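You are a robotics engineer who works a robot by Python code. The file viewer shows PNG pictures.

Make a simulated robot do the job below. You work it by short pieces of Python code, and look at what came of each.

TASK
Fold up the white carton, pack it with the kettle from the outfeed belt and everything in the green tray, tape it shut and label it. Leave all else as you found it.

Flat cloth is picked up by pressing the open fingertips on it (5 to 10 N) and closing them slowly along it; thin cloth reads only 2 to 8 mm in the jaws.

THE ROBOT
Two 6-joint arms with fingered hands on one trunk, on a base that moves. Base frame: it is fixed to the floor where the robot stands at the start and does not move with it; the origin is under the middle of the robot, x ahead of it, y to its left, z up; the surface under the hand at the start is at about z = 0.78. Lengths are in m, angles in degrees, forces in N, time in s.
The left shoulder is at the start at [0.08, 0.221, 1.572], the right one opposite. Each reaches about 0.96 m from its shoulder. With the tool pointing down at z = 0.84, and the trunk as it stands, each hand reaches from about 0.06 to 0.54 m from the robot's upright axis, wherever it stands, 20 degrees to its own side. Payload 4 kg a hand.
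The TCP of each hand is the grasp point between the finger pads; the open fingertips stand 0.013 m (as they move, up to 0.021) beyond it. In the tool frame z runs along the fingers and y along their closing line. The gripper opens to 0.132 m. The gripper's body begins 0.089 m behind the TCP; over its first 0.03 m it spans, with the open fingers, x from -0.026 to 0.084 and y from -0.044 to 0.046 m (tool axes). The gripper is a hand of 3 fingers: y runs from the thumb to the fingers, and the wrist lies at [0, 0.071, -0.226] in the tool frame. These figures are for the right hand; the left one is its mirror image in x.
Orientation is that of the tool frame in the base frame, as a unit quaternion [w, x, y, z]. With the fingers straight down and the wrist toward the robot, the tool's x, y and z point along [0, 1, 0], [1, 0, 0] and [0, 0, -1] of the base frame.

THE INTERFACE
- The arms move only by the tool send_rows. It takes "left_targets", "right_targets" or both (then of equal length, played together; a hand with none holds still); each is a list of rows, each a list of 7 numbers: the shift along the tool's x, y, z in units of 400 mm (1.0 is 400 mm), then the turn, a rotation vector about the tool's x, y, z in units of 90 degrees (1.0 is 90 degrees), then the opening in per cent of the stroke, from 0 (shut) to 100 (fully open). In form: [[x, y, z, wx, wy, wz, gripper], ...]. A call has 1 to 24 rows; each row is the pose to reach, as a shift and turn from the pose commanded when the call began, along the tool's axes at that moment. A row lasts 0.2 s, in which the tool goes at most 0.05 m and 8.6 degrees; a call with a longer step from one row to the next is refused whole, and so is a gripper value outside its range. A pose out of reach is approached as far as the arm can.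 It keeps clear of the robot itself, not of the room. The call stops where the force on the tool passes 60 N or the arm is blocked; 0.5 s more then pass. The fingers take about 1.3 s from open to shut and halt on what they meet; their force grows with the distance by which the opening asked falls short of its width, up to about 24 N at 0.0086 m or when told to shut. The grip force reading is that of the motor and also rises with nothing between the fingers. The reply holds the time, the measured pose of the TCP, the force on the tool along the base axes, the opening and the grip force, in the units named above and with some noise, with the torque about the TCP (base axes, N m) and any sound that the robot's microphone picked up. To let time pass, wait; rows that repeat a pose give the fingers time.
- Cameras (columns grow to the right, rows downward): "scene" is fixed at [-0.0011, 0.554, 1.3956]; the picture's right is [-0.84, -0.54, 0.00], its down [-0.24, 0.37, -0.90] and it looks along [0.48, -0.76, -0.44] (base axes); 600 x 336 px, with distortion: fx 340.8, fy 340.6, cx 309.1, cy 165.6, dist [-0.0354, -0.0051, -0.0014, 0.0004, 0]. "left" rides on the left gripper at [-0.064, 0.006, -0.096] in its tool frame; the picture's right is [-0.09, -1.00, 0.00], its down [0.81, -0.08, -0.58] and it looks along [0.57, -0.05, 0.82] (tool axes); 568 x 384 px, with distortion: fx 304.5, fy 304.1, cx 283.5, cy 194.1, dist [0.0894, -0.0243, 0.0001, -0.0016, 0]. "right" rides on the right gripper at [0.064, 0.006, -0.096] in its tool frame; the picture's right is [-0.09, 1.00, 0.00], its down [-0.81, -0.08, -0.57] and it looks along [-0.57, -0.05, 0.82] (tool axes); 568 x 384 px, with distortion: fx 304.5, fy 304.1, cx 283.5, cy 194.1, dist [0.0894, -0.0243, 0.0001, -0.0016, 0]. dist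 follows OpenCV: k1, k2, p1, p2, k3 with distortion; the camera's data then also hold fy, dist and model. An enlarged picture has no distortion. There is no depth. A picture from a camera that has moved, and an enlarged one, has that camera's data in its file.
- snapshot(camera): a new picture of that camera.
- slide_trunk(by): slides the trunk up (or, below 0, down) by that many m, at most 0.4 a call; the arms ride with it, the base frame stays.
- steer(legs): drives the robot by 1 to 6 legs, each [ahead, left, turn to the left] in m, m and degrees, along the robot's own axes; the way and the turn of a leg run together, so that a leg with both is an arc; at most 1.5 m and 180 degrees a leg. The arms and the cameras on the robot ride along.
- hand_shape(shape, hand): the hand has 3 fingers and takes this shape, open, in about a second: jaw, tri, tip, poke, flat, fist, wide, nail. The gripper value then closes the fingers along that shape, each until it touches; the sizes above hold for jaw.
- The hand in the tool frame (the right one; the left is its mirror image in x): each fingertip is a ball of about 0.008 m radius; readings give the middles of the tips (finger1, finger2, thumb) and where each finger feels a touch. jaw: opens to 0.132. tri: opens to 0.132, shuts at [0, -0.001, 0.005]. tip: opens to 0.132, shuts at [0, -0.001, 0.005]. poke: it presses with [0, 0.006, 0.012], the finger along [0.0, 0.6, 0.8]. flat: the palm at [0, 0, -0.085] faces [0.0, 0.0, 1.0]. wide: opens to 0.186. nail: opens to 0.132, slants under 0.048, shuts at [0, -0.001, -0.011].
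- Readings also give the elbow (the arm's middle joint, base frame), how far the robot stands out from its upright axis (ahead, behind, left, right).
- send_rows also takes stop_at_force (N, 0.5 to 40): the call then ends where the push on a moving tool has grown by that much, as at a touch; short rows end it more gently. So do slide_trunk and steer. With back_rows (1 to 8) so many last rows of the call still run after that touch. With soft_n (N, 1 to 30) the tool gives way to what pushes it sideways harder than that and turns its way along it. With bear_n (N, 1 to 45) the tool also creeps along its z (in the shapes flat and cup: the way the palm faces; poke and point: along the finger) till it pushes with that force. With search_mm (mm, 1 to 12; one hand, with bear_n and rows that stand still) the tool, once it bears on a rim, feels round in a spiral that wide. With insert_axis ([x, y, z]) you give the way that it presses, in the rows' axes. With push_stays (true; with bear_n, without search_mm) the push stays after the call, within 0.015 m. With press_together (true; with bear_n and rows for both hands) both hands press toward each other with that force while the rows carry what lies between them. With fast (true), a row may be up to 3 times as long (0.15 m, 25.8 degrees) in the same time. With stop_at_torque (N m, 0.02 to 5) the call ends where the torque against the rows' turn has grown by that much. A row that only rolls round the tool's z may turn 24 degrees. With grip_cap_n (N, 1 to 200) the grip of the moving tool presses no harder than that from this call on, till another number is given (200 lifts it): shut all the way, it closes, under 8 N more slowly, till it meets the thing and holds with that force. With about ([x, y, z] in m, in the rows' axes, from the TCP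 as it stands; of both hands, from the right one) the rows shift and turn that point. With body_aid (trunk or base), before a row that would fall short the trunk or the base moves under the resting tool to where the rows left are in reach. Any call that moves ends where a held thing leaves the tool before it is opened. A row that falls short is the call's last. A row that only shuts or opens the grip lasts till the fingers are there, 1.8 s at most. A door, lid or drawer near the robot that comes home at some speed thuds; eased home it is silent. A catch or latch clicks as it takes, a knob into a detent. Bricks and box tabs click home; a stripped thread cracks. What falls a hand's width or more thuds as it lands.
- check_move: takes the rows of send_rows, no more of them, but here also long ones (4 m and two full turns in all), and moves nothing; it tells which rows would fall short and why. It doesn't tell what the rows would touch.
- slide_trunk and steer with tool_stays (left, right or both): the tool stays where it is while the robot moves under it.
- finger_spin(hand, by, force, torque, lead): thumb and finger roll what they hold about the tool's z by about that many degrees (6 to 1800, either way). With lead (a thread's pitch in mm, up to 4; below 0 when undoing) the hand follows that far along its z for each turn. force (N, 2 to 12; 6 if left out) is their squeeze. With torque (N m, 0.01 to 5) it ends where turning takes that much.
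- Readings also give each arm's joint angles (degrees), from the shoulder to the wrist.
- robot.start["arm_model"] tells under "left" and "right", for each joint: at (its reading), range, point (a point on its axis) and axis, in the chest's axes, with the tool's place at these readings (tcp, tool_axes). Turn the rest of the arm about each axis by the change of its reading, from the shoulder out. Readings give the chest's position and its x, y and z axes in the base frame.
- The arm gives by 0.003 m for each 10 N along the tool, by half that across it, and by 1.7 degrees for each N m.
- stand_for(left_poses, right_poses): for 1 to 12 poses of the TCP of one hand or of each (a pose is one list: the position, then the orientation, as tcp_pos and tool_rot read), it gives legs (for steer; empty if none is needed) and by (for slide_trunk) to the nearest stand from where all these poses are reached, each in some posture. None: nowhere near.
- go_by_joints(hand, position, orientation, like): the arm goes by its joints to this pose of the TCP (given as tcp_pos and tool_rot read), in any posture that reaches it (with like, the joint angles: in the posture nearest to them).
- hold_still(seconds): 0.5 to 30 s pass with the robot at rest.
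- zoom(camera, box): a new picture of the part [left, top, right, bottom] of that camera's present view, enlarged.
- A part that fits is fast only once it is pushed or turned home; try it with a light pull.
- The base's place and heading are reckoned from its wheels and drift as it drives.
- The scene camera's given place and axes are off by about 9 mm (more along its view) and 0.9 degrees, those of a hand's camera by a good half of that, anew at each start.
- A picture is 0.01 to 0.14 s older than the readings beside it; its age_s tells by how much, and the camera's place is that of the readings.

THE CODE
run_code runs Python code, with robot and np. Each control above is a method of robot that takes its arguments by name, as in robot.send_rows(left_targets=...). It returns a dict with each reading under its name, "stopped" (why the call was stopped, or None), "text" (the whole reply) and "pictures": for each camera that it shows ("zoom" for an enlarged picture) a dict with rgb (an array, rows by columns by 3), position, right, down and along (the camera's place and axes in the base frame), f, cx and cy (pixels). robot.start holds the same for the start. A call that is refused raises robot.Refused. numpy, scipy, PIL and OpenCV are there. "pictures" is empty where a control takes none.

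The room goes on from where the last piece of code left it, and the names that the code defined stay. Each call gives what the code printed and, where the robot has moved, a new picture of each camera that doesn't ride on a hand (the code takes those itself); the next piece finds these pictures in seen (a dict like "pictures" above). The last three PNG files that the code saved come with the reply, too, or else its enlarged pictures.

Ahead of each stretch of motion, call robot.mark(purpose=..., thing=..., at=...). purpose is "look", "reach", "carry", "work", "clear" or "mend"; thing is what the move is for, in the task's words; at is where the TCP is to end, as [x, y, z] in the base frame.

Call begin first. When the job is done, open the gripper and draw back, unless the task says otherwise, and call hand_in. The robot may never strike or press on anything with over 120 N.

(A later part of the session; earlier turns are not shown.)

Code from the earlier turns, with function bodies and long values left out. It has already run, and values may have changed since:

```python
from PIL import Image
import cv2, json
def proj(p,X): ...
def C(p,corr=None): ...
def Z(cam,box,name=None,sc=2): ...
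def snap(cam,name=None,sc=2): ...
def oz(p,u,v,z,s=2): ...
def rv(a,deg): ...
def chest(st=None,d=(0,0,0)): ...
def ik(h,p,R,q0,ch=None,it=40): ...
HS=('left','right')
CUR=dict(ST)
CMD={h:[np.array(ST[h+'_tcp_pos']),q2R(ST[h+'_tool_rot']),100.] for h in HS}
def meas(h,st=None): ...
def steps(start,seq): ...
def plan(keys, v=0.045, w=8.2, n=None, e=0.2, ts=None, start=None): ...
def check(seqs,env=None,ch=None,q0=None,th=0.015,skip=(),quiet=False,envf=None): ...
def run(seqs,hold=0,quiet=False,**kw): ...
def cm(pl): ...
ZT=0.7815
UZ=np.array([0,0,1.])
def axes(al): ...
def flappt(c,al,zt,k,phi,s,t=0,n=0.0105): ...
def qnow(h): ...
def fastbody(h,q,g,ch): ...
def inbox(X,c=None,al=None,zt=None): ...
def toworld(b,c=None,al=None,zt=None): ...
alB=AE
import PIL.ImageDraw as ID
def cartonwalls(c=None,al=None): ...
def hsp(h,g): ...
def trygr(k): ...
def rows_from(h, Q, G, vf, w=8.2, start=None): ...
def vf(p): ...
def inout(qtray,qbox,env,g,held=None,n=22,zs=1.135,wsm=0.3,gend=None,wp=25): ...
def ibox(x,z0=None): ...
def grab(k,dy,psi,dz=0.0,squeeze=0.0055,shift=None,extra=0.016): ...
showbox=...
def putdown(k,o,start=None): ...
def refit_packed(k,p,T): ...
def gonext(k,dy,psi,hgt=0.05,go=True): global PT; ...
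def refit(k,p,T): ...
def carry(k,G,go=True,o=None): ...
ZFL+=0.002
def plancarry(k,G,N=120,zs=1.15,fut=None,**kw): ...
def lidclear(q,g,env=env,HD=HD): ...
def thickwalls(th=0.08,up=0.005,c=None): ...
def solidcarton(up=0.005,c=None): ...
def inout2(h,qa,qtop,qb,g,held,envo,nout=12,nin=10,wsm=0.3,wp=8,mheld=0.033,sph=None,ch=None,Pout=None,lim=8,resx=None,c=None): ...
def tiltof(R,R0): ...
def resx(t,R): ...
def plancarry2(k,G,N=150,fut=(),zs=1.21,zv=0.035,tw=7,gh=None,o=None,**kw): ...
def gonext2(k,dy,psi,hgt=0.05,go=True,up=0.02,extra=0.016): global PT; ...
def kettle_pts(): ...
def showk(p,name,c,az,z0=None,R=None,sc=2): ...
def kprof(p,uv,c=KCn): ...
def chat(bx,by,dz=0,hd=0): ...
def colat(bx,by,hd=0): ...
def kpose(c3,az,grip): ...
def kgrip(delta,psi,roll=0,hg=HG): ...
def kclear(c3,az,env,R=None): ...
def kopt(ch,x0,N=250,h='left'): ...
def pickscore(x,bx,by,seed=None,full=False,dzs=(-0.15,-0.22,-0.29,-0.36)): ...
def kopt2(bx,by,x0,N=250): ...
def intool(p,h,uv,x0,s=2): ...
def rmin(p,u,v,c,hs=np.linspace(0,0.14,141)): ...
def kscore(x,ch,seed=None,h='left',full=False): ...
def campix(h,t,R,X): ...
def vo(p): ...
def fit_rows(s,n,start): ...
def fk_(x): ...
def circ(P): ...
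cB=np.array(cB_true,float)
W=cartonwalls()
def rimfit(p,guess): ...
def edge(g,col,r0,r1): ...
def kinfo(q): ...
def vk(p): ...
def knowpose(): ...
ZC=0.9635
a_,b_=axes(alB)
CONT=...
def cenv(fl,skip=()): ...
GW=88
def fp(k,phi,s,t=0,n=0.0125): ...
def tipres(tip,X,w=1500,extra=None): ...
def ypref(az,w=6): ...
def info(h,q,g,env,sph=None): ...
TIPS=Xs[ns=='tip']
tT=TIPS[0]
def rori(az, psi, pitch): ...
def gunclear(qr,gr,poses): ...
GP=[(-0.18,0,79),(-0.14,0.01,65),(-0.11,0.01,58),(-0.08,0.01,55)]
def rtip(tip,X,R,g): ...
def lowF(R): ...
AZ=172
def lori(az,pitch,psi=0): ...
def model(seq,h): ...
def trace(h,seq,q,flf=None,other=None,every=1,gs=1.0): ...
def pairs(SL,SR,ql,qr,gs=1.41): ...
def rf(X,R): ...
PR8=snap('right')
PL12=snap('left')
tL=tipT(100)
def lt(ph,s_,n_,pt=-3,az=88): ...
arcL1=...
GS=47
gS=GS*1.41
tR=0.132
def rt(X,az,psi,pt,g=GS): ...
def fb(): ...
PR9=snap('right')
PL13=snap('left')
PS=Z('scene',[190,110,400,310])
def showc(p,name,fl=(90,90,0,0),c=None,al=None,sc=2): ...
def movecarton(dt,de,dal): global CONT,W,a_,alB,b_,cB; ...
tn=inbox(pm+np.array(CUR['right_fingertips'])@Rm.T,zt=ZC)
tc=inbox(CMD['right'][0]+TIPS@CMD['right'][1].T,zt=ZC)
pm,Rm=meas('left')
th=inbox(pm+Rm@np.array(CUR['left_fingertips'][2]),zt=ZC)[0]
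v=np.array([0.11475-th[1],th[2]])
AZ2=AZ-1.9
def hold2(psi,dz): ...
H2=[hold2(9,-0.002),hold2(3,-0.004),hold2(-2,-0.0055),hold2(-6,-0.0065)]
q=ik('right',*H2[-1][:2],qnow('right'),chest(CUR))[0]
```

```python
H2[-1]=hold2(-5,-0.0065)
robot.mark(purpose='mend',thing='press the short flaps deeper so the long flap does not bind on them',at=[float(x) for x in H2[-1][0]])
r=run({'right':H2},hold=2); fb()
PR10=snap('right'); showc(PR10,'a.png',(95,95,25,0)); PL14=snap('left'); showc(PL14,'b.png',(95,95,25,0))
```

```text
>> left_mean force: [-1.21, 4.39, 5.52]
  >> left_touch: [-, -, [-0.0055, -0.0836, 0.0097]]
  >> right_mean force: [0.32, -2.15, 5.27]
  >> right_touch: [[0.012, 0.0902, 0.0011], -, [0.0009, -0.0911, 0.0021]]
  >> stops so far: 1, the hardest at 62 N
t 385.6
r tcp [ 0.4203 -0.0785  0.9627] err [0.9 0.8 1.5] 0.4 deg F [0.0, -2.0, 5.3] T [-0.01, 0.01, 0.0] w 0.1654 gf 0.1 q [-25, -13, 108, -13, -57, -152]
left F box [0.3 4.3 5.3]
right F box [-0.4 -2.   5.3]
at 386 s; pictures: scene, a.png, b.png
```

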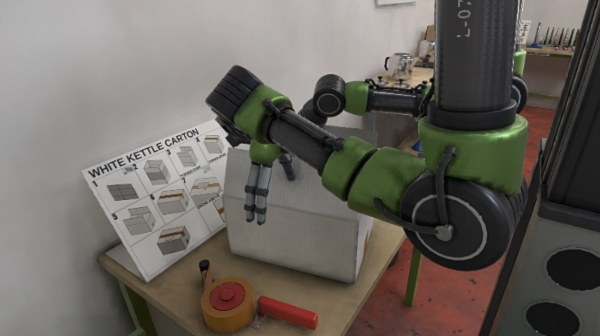

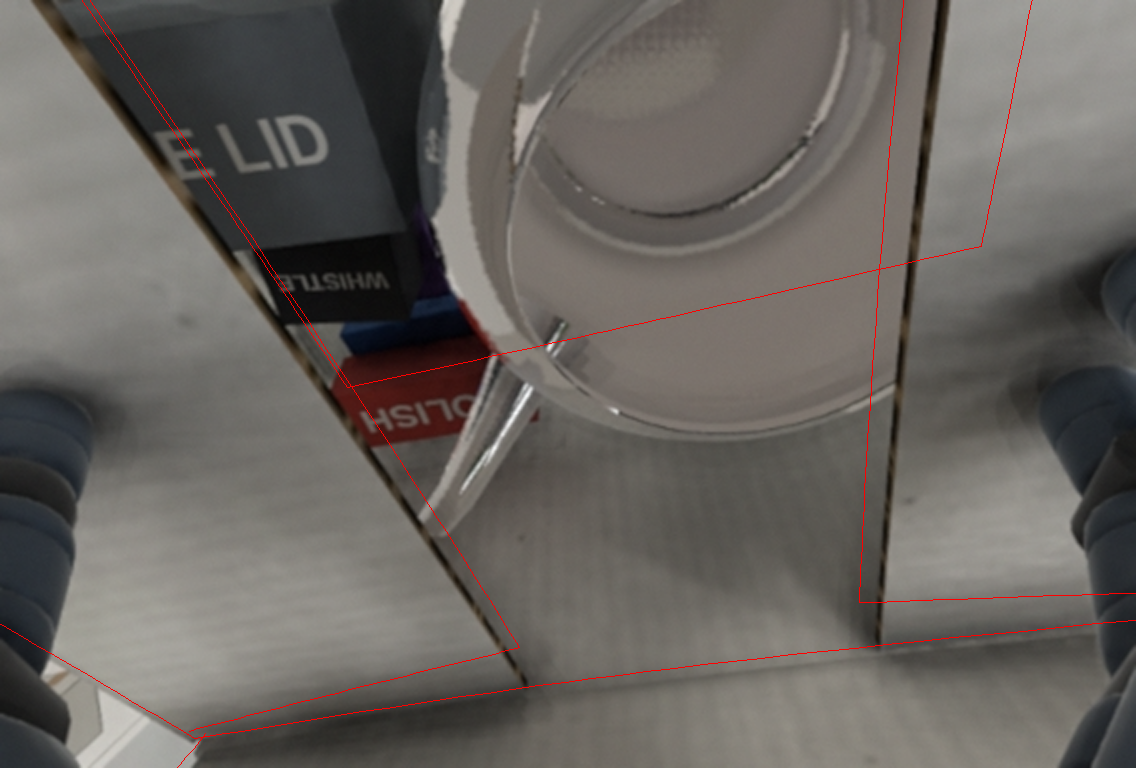

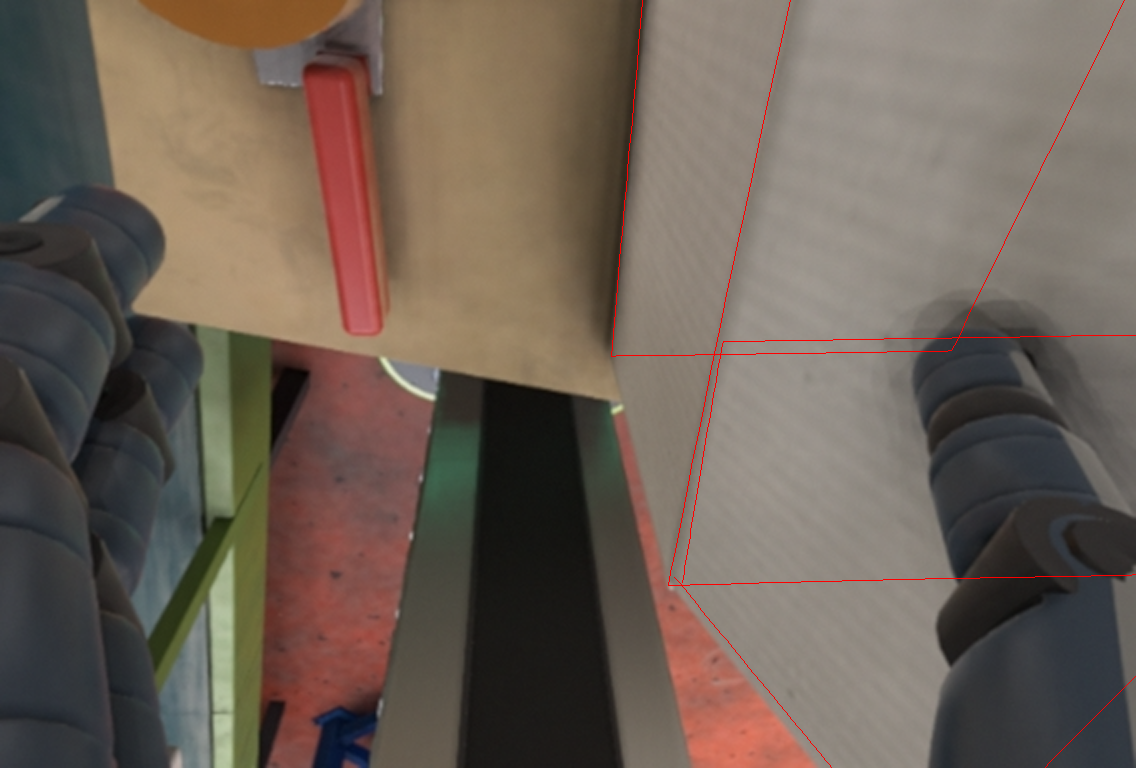

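```python
tc=inbox(CMD['left'][0]+CMD['left'][1]@tL,zt=ZC)[0]; print(tc); tl=tc[0]
def lt(ph,s_,n_,pt=-3,az=86.1): return rtip(tL,fp(2,ph,s_,tl,n_),lori(az,pt),100)
arcL1=[tuple(CMD['left'])]+[lt(*x) for x in ((31,0.072,0.0115),(38,0.072,0.0115),(45,0.072,0.0115))]
H3=[hold2(-5,-0.0095)]*4
robot.mark(purpose='work',thing='fold the left long flap over the short flaps',at=[float(x) for x in arcL1[-1][0]])
r=run({'left':arcL1,'right':H3}); fb()
PR11=snap('right'); showc(PR11,'a.png',(95,95,45,0)); PL15=snap('left'); showc(PL15,'b.png',(95,95,45,0))
```

```text
[-0.0098  0.0962  0.0671]
Traceback (most recent call last):
  File "code254", line 4, in <module>
    H3=[hold2(-5,-0.0095)]*4
        ~~~~~^^^^^^^^^^^^
  File "code252", line 11, in hold2
    R=rori(AZ2,psi,0); d=(R@(lowF(R)-tT))[2]; R=rori(AZ2,psi,-np.degrees(d/0.18)); p=toworld(tc[0],zt=ZC)-R@tT; p[2]=ZC+0.0097+dz-(R@tT)[2]; return p,R,GW
                                                                                     ~~~~~~~^^^^^^^^^^^^^
  File "code73", line 3, in toworld
    c=cB if c is None else c; a,bb=axes(alB if al is None else al); return np.r_[c,ZTOP if zt is None else zt]+a*b[0]+bb*b[1]+UZ*b[2]
                                                                                                                 ~^^^
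IndexError: invalid index to scalar variable.
at 386 s; pictures: none, as the robot has not moved
```

```python
H3=[(CMD['right'][0]-UZ*0.003,CMD['right'][1],GW)]*4
robot.mark(purpose='work',thing='fold the left long flap over the short flaps',at=[float(x) for x in arcL1[-1][0]])
r=run({'left':arcL1,'right':H3}); fb()
PR11=snap('right'); showc(PR11,'a.png',(95,95,45,0)); PL15=snap('left'); showc(PL15,'b.png',(95,95,45,0))
```

```text
>> left_touch: [-, -, [-0.0056, -0.0799, 0.0113]]
  >> right_touch: [[0.0124, 0.0892, 0.002], [-0.0109, 0.0857, 0.0038], [0.0011, -0.0884, 0.0023]]
  >> stops so far: 1, the hardest at 62 N
t 387.0
l tcp [0.3761 0.0721 1.0238] err [-1.   3.3  1.2] 0.3 deg F [-2.8, 6.7, 2.9] T [-0.18, -0.03, -0.13] w 0.131 gf 0.1 q [-12, -14, 118, 40, -87, 114]
r tcp [ 0.4197 -0.0781  0.9611] err [0.3 1.2 2.9] 0.5 deg F [0.4, -0.4, 4.4] T [-0.04, 0.0, -0.02] w 0.164 gf 1.9 q [-25, -13, 108, -13, -56, -152]
left F box [-1.4  7.1  2.9]
right F box [ 0.3 -0.5  4.4]
at 387 s; pictures: scene, a.png, b.png
```

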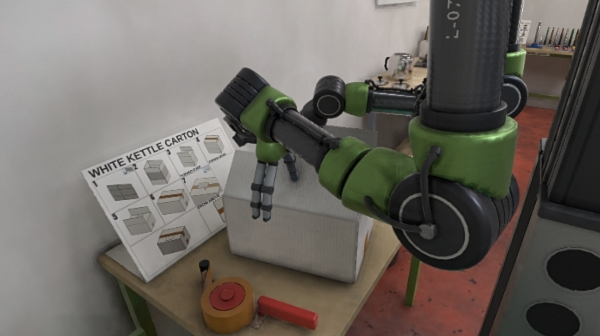

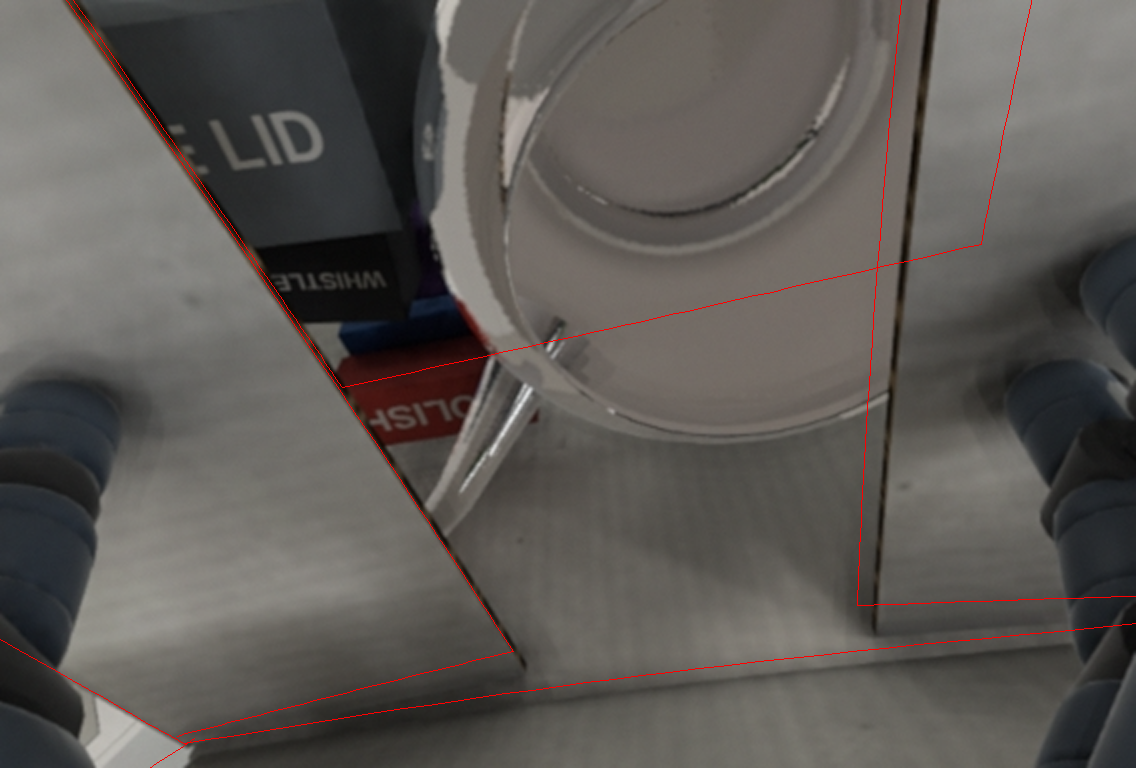

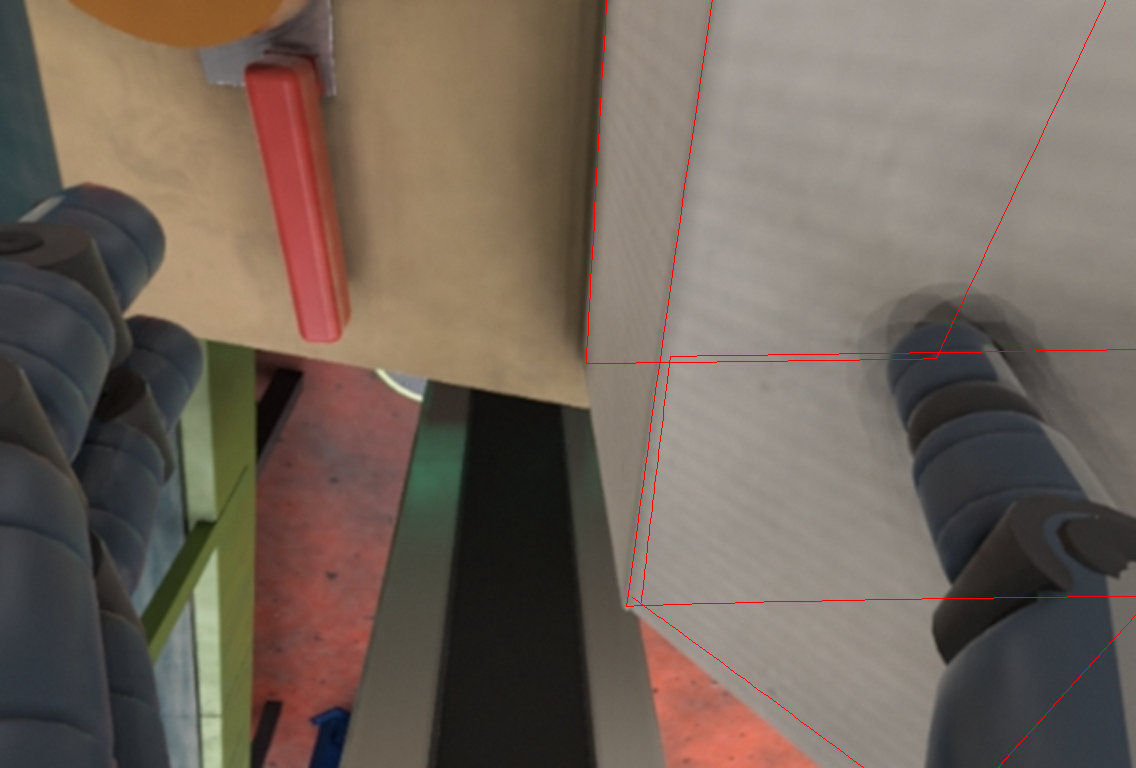

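```python
pm0,Rm0,_=CMD['right']
kr=[(pm0+UZ*0.045-b_*0.006,rori(AZ2-1,-3,1),86),(toworld([0.03,-0.035,0.105],zt=ZC),rori(163,0,0),74),rt(toworld([tR-0.01,-0.095,0.140],zt=ZC),156,-4,0,58),rt(fp(3,0,0.137,tR,0.02),151,-10,2,GS),rt(fp(3,0,0.106,tR,0.020),150,-12,3,GS)]
sr=plan({'right':kr},v=0.04,e=0.2)['right']; print(len(sr))
LA=((45,0.068),(46,0.067),(50,0.066),(57,0.065),(65,0.0635),(73,0.062),(80,0.061),(85,0.060),(88,0.0595)); LA+=(LA[-1],)*(len(sr)-len(LA))
arcL2=[lt(ph,s_,0.0115) for ph,s_ in LA]
qr=trace('right',sr,qnow('right'),lambda i:(90,90,LA[i][0],0),gs=1.41); ql2=trace('left',arcL2,qnow('left'),lambda i:(90,90,LA[i][0],0),every=3)
print(pairs(arcL2,sr,qnow('left'),qnow('right')))
# fold of the right flap into the two-flap hold
XS=hsp('right',gS)[0][hsp('right',gS)[2]=='tip']; print(XS)
def strad(X,az,psi,dzf=0.0,g=GS):
    T_=hsp('right',g*1.41)[0][hsp('right',g*1.41)[2]=='tip']; pt=0
    for _ in range(4):
        R=rori(az,psi,pt); d=min((R@(f-T_[0]))[2] for f in T_[1:]); pt+=np.degrees((dzf-d)/np.linalg.norm(T_[1]-T_[0]))
    R=rori(az,psi,pt); return np.array(X)-R@T_[0],R,g
RA=[(3,0.101,0.017,150,-14,0.003),(11,0.099,0.0125,150,-17,0.006),(21,0.097,0.0115,150,-20,0.012),(31,0.095,0.0115,149,-24,0.018),(41,0.093,0.0115,149,-28,0.022),(51,0.0915,0.0115,148,-32,0.024),(60,0.090,0.0115,148,-37,0.022),(68,0.0885,0.0115,147,-41,0.018),(75,0.087,0.0115,147,-45,0.013),(81,0.086,0.0115,147,-48,0.008),(86,0.0852,0.0115,147,-50,0.004),(89,0.0848,0.0115,147,-51,0.001)]
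arcR=[strad(fp(3,ph,s_,tR,n_),az,psi,dz) for ph,s_,n_,az,psi,dz in RA]
sphL=fastbody('left',ql2,100,chest(CUR))[2:4]
qr2=trace('right',arcR,qr,lambda i:(90,90,88,RA[i][0]),other=sphL,gs=1.41); print(steps(sr[-1],arcR)); print(inbox(arcR[-1][0]+XS@arcR[-1][1].T,zt=ZC))
print(gunclear(qr2,gS,GP))
```

```text
9
0 [ 0.006 -0.008  0.009] q [-25, -12, 109, -13, -59, -153] az -190 ypitch 1 psi -4 | f3 cam 0.010 | tip f0 0.005 
1 [ 0.006 -0.013  0.041] q [-25, -12, 114, -14, -65, -153] az -191 ypitch 1 psi -3 | f2 fing 0.010 | tip f2 0.026 
2 [ 0.014 -0.021  0.072] q [-25, -10, 117, -16, -71, -153] az 166 ypitch 1 psi -2 | f2 fing 0.016 | tip f2 0.007 
3 [ 0.028 -0.033  0.101] q [-24, -7, 119, -18, -77, -153] az 163 ypitch 0 psi -0 | f2 fing 0.047 | tip f2 0.031 
4 [ 0.044 -0.048  0.127] q [-20, -4, 120, -17, -80, -154] az 160 ypitch -0 psi -2 | f3 thumb 0.039 | tip f3 0.034 
5 [ 0.063 -0.068  0.144] q [-16, 0, 120, -15, -82, -154] az 156 ypitch -0 psi -4 | f3 thumb 0.037 | tip f3 0.024 
6 [ 0.082 -0.101  0.143] q [-9, 2, 117, -9, -81, -155] az 153 ypitch 1 psi -8 | f3 thumb 0.032 | tip f3 0.017 
7 [ 0.086 -0.11   0.132] q [-6, 2, 115, -6, -79, -153] az 150 ypitch 3 psi -11 | f3 fing 0.024 | tip f3 0.013 
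8 [ 0.086 -0.109  0.113] q [-6, 1, 113, -6, -76, -152] az 150 ypitch 3 psi -12 | f3 fing 0.010 | tip f3 0.011 
0 [-0.005  0.15   0.056] q [-12, -13, 117, 40, -87, 114] az 86 ypitch -3 psi 0 | f2 thumb 0.017 | tip f2 0.002 
3 [-0.005  0.141  0.045] q [-14, -13, 114, 39, -84, 114] az 86 ypitch -3 psi -0 | f2 thumb 0.018 | tip f2 0.002 
6 [-0.005  0.132  0.022] q [-16, -12, 110, 39, -80, 113] az 86 ypitch -3 psi -0 | f2 thumb 0.018 | tip f2 0.002 
8 [-0.005  0.131  0.014] q [-16, -12, 109, 39, -79, 112] az 86 ypitch -3 psi -0 | f2 thumb 0.018 | tip f2 0.002 
[0.057, 0.066, 0.068, 0.068, 0.078, 0.104, 0.142, 0.149, 0.143]
[[ 0.     -0.0526  0.004 ]
 [ 0.012   0.0516  0.005 ]
 [-0.012   0.0516  0.005 ]]
0 [ 0.086 -0.101  0.109] q [-6, 0, 112, -4, -75, -151] az 150 ypitch 4 psi -14 | f3 fing 0.011 | tip f3 0.008 | arm 0.135 
1 [ 0.086 -0.083  0.109] q [-6, 0, 112, -2, -75, -149] az 150 ypitch 6 psi -17 | f3 thumb 0.009 | tip f3 0.003 | arm 0.120 
2 [ 0.087 -0.066  0.107] q [-6, 1, 111, 2, -77, -147] az 150 ypitch 9 psi -20 | f3 thumb 0.012 | tip f3 0.002 | arm 0.107 
3 [ 0.088 -0.051  0.103] q [-6, 2, 109, 5, -77, -143] az 149 ypitch 13 psi -23 | f3 thumb 0.015 | tip f3 0.002 | arm 0.097 
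4 [ 0.088 -0.038  0.095] q [-6, 1, 107, 9, -75, -142] az 149 ypitch 16 psi -27 | f3 thumb 0.016 | tip f3 0.002 | arm 0.087 
5 [ 0.089 -0.027  0.085] q [-5, 0, 106, 11, -72, -139] az 148 ypitch 17 psi -30 | f3 thumb 0.017 | tip f3 0.002 | arm 0.075 
6 [ 0.089 -0.018  0.073] q [-5, -3, 104, 15, -65, -139] az 148 ypitch 17 psi -35 | f3 thumb 0.017 | tip f3 0.002 | arm 0.065 
7 [ 0.089 -0.012  0.06 ] q [-5, -5, 103, 17, -57, -138] az 147 ypitch 15 psi -39 | f3 thumb 0.016 | tip f3 0.002 | arm 0.057 
8 [ 0.088 -0.008  0.047] q [-4, -8, 102, 21, -50, -140] az 147 ypitch 12 psi -44 | f3 thumb 0.015 | tip f3 0.002 | arm 0.052 
9 [ 0.087 -0.006  0.036] q [-4, -9, 100, 25, -43, -144] az 147 ypitch 10 psi -47 | f3 thumb 0.013 | tip f3 0.002 | arm 0.048 
10 [ 0.087 -0.005  0.027] q [-4, -10, 98, 28, -38, -147] az 147 ypitch 8 psi -49 | f3 thumb 0.012 | tip f3 0.002 | arm 0.046 
11 [ 0.087 -0.004  0.021] q [-4, -11, 96, 31, -35, -150] az 147 ypitch 6 psi -51 | f2 fing 0.011 | tip f2 0.001 | arm 0.045 
(np.float64(0.01800264767194325), np.float64(5.70535954171922))
[[ 0.132  -0.0302  0.013 ]
 [ 0.0406  0.0211  0.014 ]
 [ 0.0505  0.0327  0.0325]]
[(0.027, 0.041), (0.038, 0.056), (0.041, 0.063), (0.035, 0.056)]
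at 387 s; pictures: none, as the robot has not moved
```

```python
kr=[(pm0+UZ*0.045-b_*0.010,rori(AZ2-1,-2,1),84),(toworld([0.03,-0.04,0.105],zt=ZC),rori(163,0,0),72)]+kr[2:]
sr=plan({'right':kr},v=0.04,e=0.2)['right']
LA=((45,0.068),(45,0.0675),(47,0.0665),(54,0.0655),(63,0.064),(72,0.0625),(80,0.061),(86,0.060),(90,0.0595)); LA+=(LA[-1],)*(len(sr)-len(LA))
arcL2=[lt(ph,s_,0.0115) for ph,s_ in LA]
check({'right':model(sr,'right')},env=cenv((95,95,47,0),['f0','f1']),th=0.015)
if cm({'left':arcL2,'right':sr}):
    robot.mark(purpose='work',thing='fold the left long flap flat; right hand goes behind the right long flap',at=[float(x) for x in arcL2[-1][0]])
    r=run({'left':arcL2,'right':sr}); fb()
    pm,Rm=meas('left'); print('thumb',inbox(pm+Rm@np.array(CUR['left_fingertips'][2]),zt=ZC)); print(CUR['right_fingertips'])
    PR12=snap('right'); showc(PR12,'a.png',(90,90,90,0)); PL16=snap('left'); showc(PL16,'b.png',(90,90,90,0))
```

```text
right 9 rows; margin (np.float64(17.5), 'J7', 6) ikerr 0.0000 dq 7 end [-6, 1, 113, -6, -76, -152] {'f2': (0.011, 'fing', 0), 'f3': (0.009, 'cam', 0)}
  >> left_touch: [-, -, [0.0003, -0.0742, 0.011]]
  >> stops so far: 1, the hardest at 62 N
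t 390.2
l tcp [0.3822 0.0505 0.9781] err [ 1.6 -1.9  3. ] 1.4 deg F [-0.6, -4.0, 8.5] T [-0.66, -0.11, 0.0] w 0.1309 gf 0.0 q [-15, -13, 110, 41, -78, 111]
r tcp [ 0.5196 -0.1622  1.0766] err [0.6 1.  0.4] 0.4 deg F [0.4, -0.6, 0.2] T [0.0, -0.01, -0.03] w 0.0872 gf 0.1 q [-6, 0, 114, -6, -76, -152]
left F box [-1.4 -3.8  8.5]
right F box [ 0.3 -0.7  0.2]
thumb [[-0.0091  0.0559  0.0149]]
[[0.0119, 0.0512, 0.0044], [-0.0119, 0.0511, 0.0048], [0.0004, -0.0528, 0.0034]]
at 390 s; pictures: scene, a.png, b.png
```

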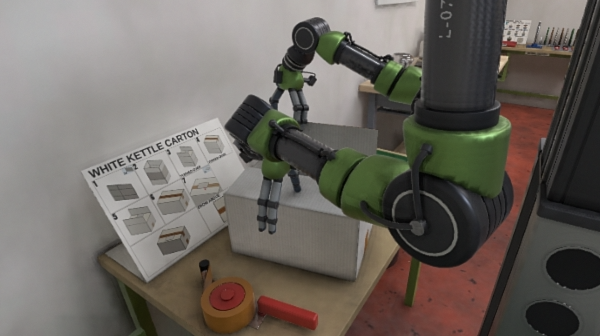

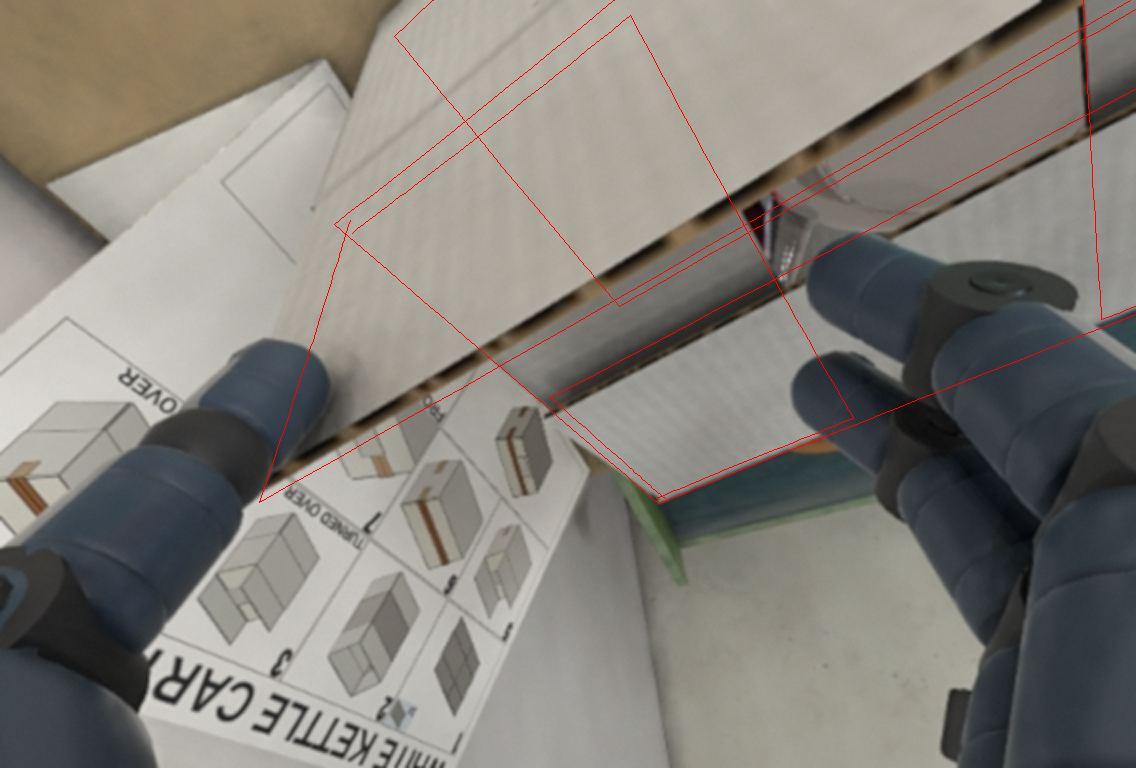

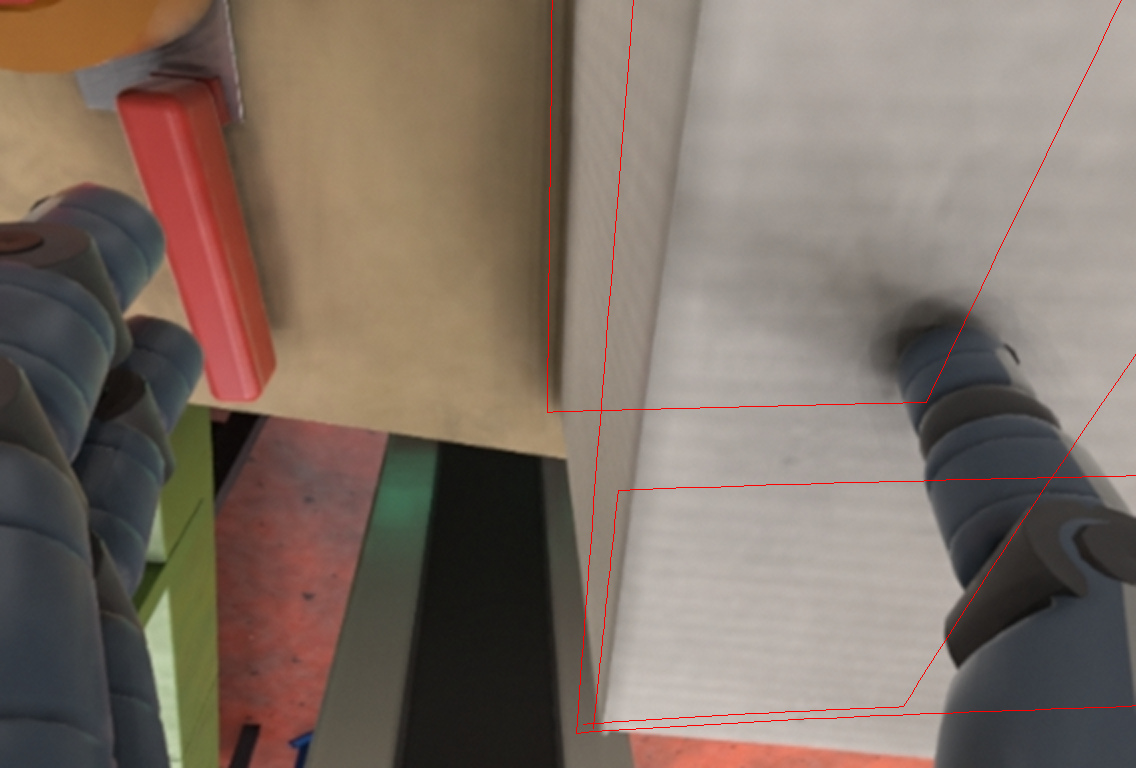

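```python
f3=lambda p,L,z:[inbox(oz(p,u,v,z),zt=ZC)[0].round(4).tolist() for u,v in L]
print('L foot',f3(PL16,[(574,0),(562,405)],ZT),'L crease',f3(PL16,[(700,0),(606,732)],ZC+0.002))
print('R crease',f3(PR12,[(315,208),(555,0)],ZC),'R foot',f3(PR12,[(378,35)],ZT),'rim',f3(PR12,[(275,482),(680,245),(1060,5)],ZC+0.114))
print('left flap edge',f3(PR12,[(547,415),(900,235),(1136,110)],ZC+0.004),f3(PR12,[(547,415),(900,235),(1136,110)],ZC+0.010),'left crease',f3(PR12,[(657,500),(1100,325)],ZC+0.002))
pm,Rm=meas('right'); print(inbox(pm+np.array(CUR['right_fingertips'])@Rm.T,zt=ZC))
```

```text
L foot [[0.0374, 0.1081, -0.182], [-0.1615, 0.1081, -0.182]] L crease [[0.0487, 0.1075, 0.002], [-0.1629, 0.107, 0.002]]
R crease [[0.1666, -0.1244, 0.0], [0.0662, -0.1262, 0.0]] R foot [[0.1733, -0.1222, -0.182]] rim [[0.1512, -0.1181, 0.114], [0.0564, -0.1184, 0.114], [0.0078, -0.1199, 0.114]]
left flap edge [[0.1672, 0.0069, 0.004], [0.0077, 0.0075, 0.004], [-0.0612, 0.006, 0.004]] [[0.1633, 0.0011, 0.01], [0.0088, 0.0017, 0.01], [-0.0579, 0.0002, 0.01]] left crease [[0.164, 0.1097, 0.002], [-0.0497, 0.1112, 0.002]]
[[ 0.0371 -0.0922  0.1093]
 [ 0.049  -0.0721  0.1138]
 [ 0.1328 -0.1343  0.1067]]
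at 390 s; pictures: none, as the robot has not moved
```

```python
movecarton(0.0005,-0.008,0)
RA=[(6,0.103,0.0135,150,-14,0.003),(14,0.101,0.012,150,-17,0.006),(23,0.099,0.0115,150,-20,0.012),(32,0.097,0.0115,149,-24,0.018),(42,0.095,0.0115,149,-28,0.022),(51,0.093,0.0115,148,-32,0.024),(60,0.0915,0.0115,148,-37,0.022),(68,0.090,0.0115,147,-41,0.018),(75,0.089,0.0115,147,-45,0.013),(81,0.088,0.0115,147,-48,0.008),(86,0.0872,0.0115,147,-50,0.004),(90,0.0868,0.0115,147,-51,0.0)]
arcR=[strad(fp(3,ph,s_,tR,n_),az,psi,dz) for ph,s_,n_,az,psi,dz in RA]
pL=CMD['left'][0]-UZ*0.004-b_*0.0025; HL2=[(pL,CMD['left'][1],100)]
sR=[tuple(CMD['right'])]+arcR; sL=HL2*len(sR)
print(steps(tuple(CMD['right']),arcR),min(pairs(sL,sR,qnow('left'),qnow('right'))),inbox(arcR[-1][0]+XS@arcR[-1][1].T,zt=ZC))
if cm({'left':sL,'right':sR}):
    robot.mark(purpose='work',thing='fold the right long flap and hold both long flaps',at=[float(x) for x in arcR[-1][0]])
    r=run({'left':sL[:7],'right':sR[:7]},quiet=True); fb(); PR13=snap('right'); showc(PR13,'c.png',(90,90,90,51))
    Fr=np.array(CUR['right_force'])
    if not r['stopped'] and np.linalg.norm(Fr)<9:
        r=run({'left':sL[7:],'right':sR[7:]}); fb()
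        pm,Rm=meas('right'); print(inbox(pm+np.array(CUR['right_fingertips'])@Rm.T,zt=ZC))
    PR14=snap('right'); showc(PR14,'a.png',(90,90,90,90)); PL17=snap('left'); showc(PL17,'b.png',(90,90,90,90))
```

```text
(np.float64(0.015184760568955355), np.float64(5.70535954171922)) 0.047 [[ 0.132  -0.028   0.0115]
 [ 0.0406  0.0233  0.0115]
 [ 0.0503  0.035   0.0301]]
left F box [1.1 1.3 6.3]
right F box [-1.9 -4.7  2.3]
  >> left_touch: [-, -, [0.0006, -0.0748, 0.0107]]
  >> right_touch: [-, -, [0.005, -0.0573, 0.0137]]
  >> stops so far: 1, the hardest at 62 N
t 394.0
l tcp [0.3812 0.0509 0.9719] err [0.1 0.9 0.8] 0.8 deg F [0.3, 0.8, 4.5] T [-0.34, -0.02, 0.04] w 0.1318 gf 0.0 q [-16, -13, 108, 40, -78, 111]
r tcp [ 0.4994 -0.0645  0.9846] err [0.  1.5 2.1] 0.6 deg F [-2.0, -1.7, 4.5] T [-0.09, -0.25, -0.09] w 0.087 gf 0.1 q [-4, -12, 97, 32, -34, -152]
left F box [0.5 0.7 4.5]
right F box [-2.3 -1.3  4.5]
[[ 0.0411  0.0243  0.0135]
 [ 0.0508  0.0361  0.0318]
 [ 0.132  -0.0269  0.0144]]
at 394 s; pictures: scene, c.png, a.png, b.png
```

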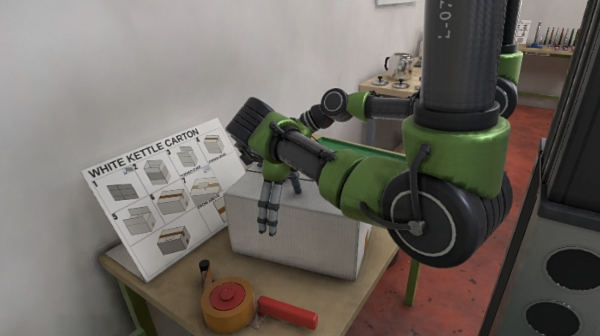

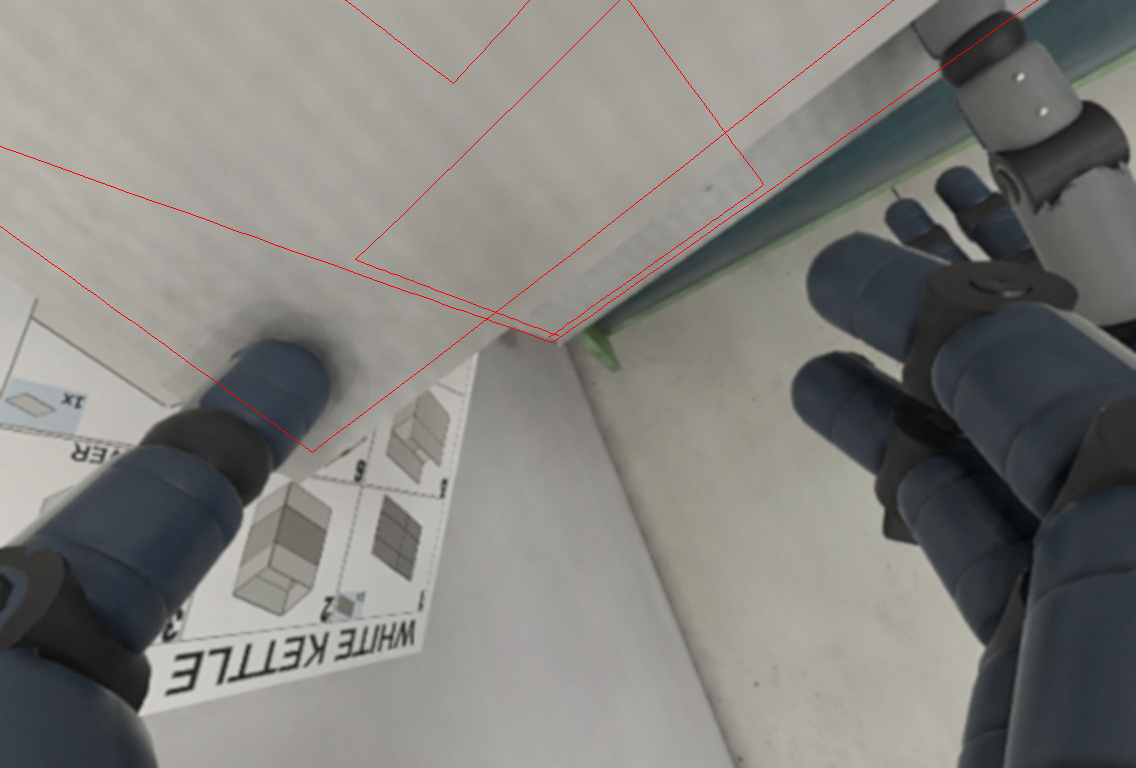

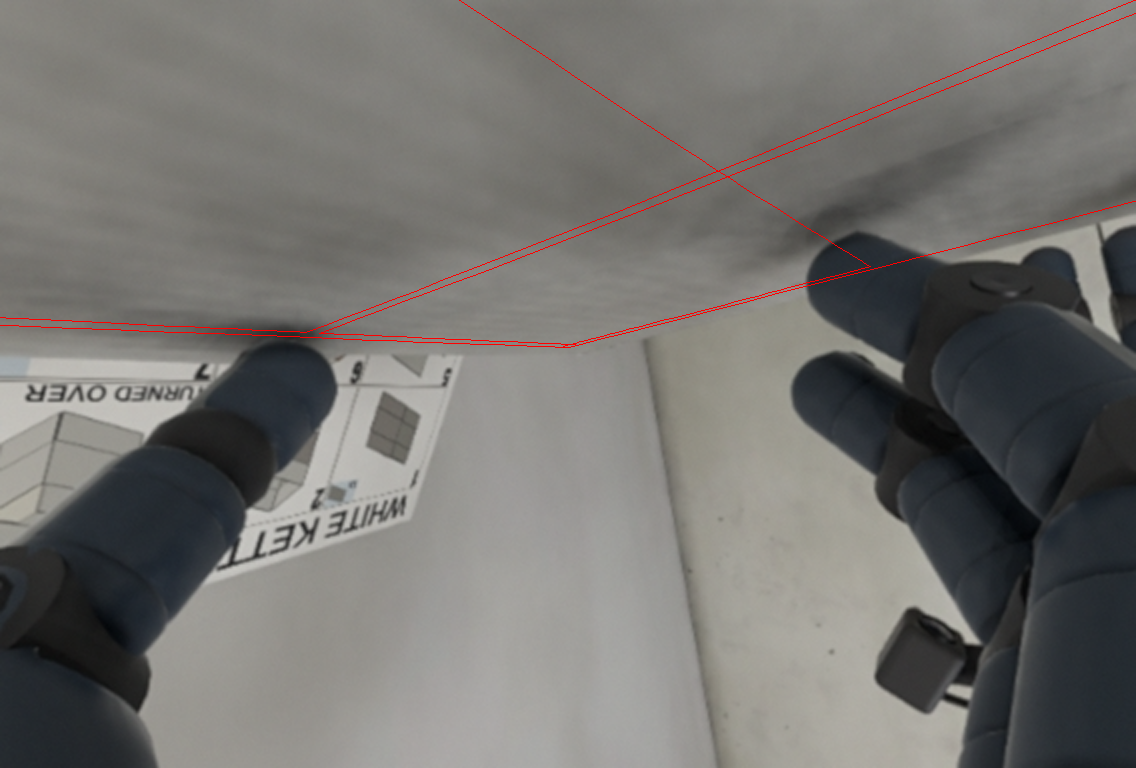

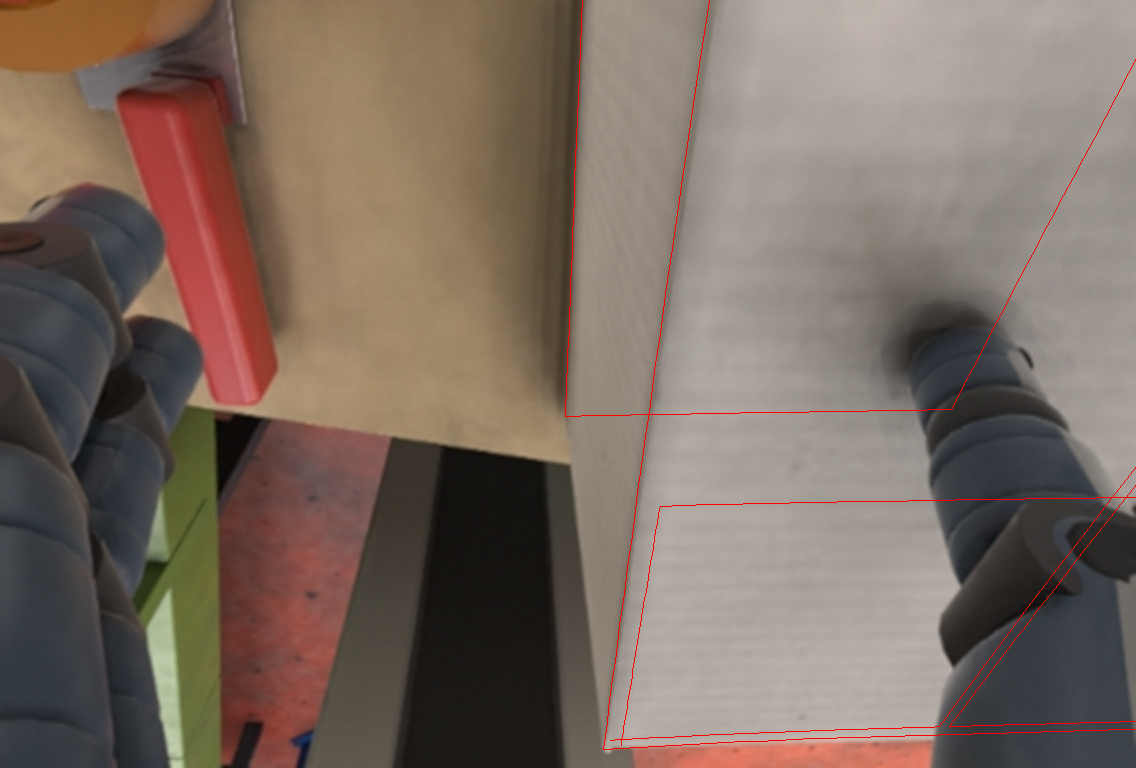

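```python
s1=strad(toworld([tR,-0.028,0.0085],zt=ZC),147,-51,-0.001); s2=strad(toworld([tR,-0.028,0.0062],zt=ZC),147,-51,-0.0012)
r=run({'right':[s1,s2]},hold=2); fb()
for h in HS: pm,Rm=meas(h); print(inbox(pm+np.array(CUR[h+'_fingertips'])@Rm.T,zt=ZC).round(4).tolist())
PR15=snap('right'); showc(PR15,'a.png',(90,90,90,90)); PS=Z('scene',[200,150,390,290],'b.png')
```

```text
>> left_mean force: [1.24, 0.46, 3.65]
  >> left_touch: [-, -, [-0.0002, -0.075, 0.0105]]
  >> right_mean force: [-0.79, 0.58, 8.94]
  >> right_touch: [[0.0159, 0.0544, 0.0144], -, [0.0046, -0.0581, 0.012]]
  >> stops so far: 1, the hardest at 62 N
t 395.3
r tcp [ 0.4992 -0.0652  0.981 ] err [-0.1  0.8  4.4] 0.8 deg F [-2.0, 0.9, 9.2] T [-0.04, -0.07, 0.03] w 0.0851 gf 0.0 q [-4, -12, 96, 34, -32, -153]
left F box [ 1.6 -0.2  4. ]
right F box [-1.8  1.3  9.2]
[[0.0115, 0.2092, -0.0022], [-0.0125, 0.2112, -0.0014], [-0.0106, 0.0619, 0.0085]]
[[0.0409, 0.0237, 0.0096], [0.0504, 0.0354, 0.028], [0.1317, -0.0275, 0.011]]
at 395 s; pictures: scene, a.png, b.png
```

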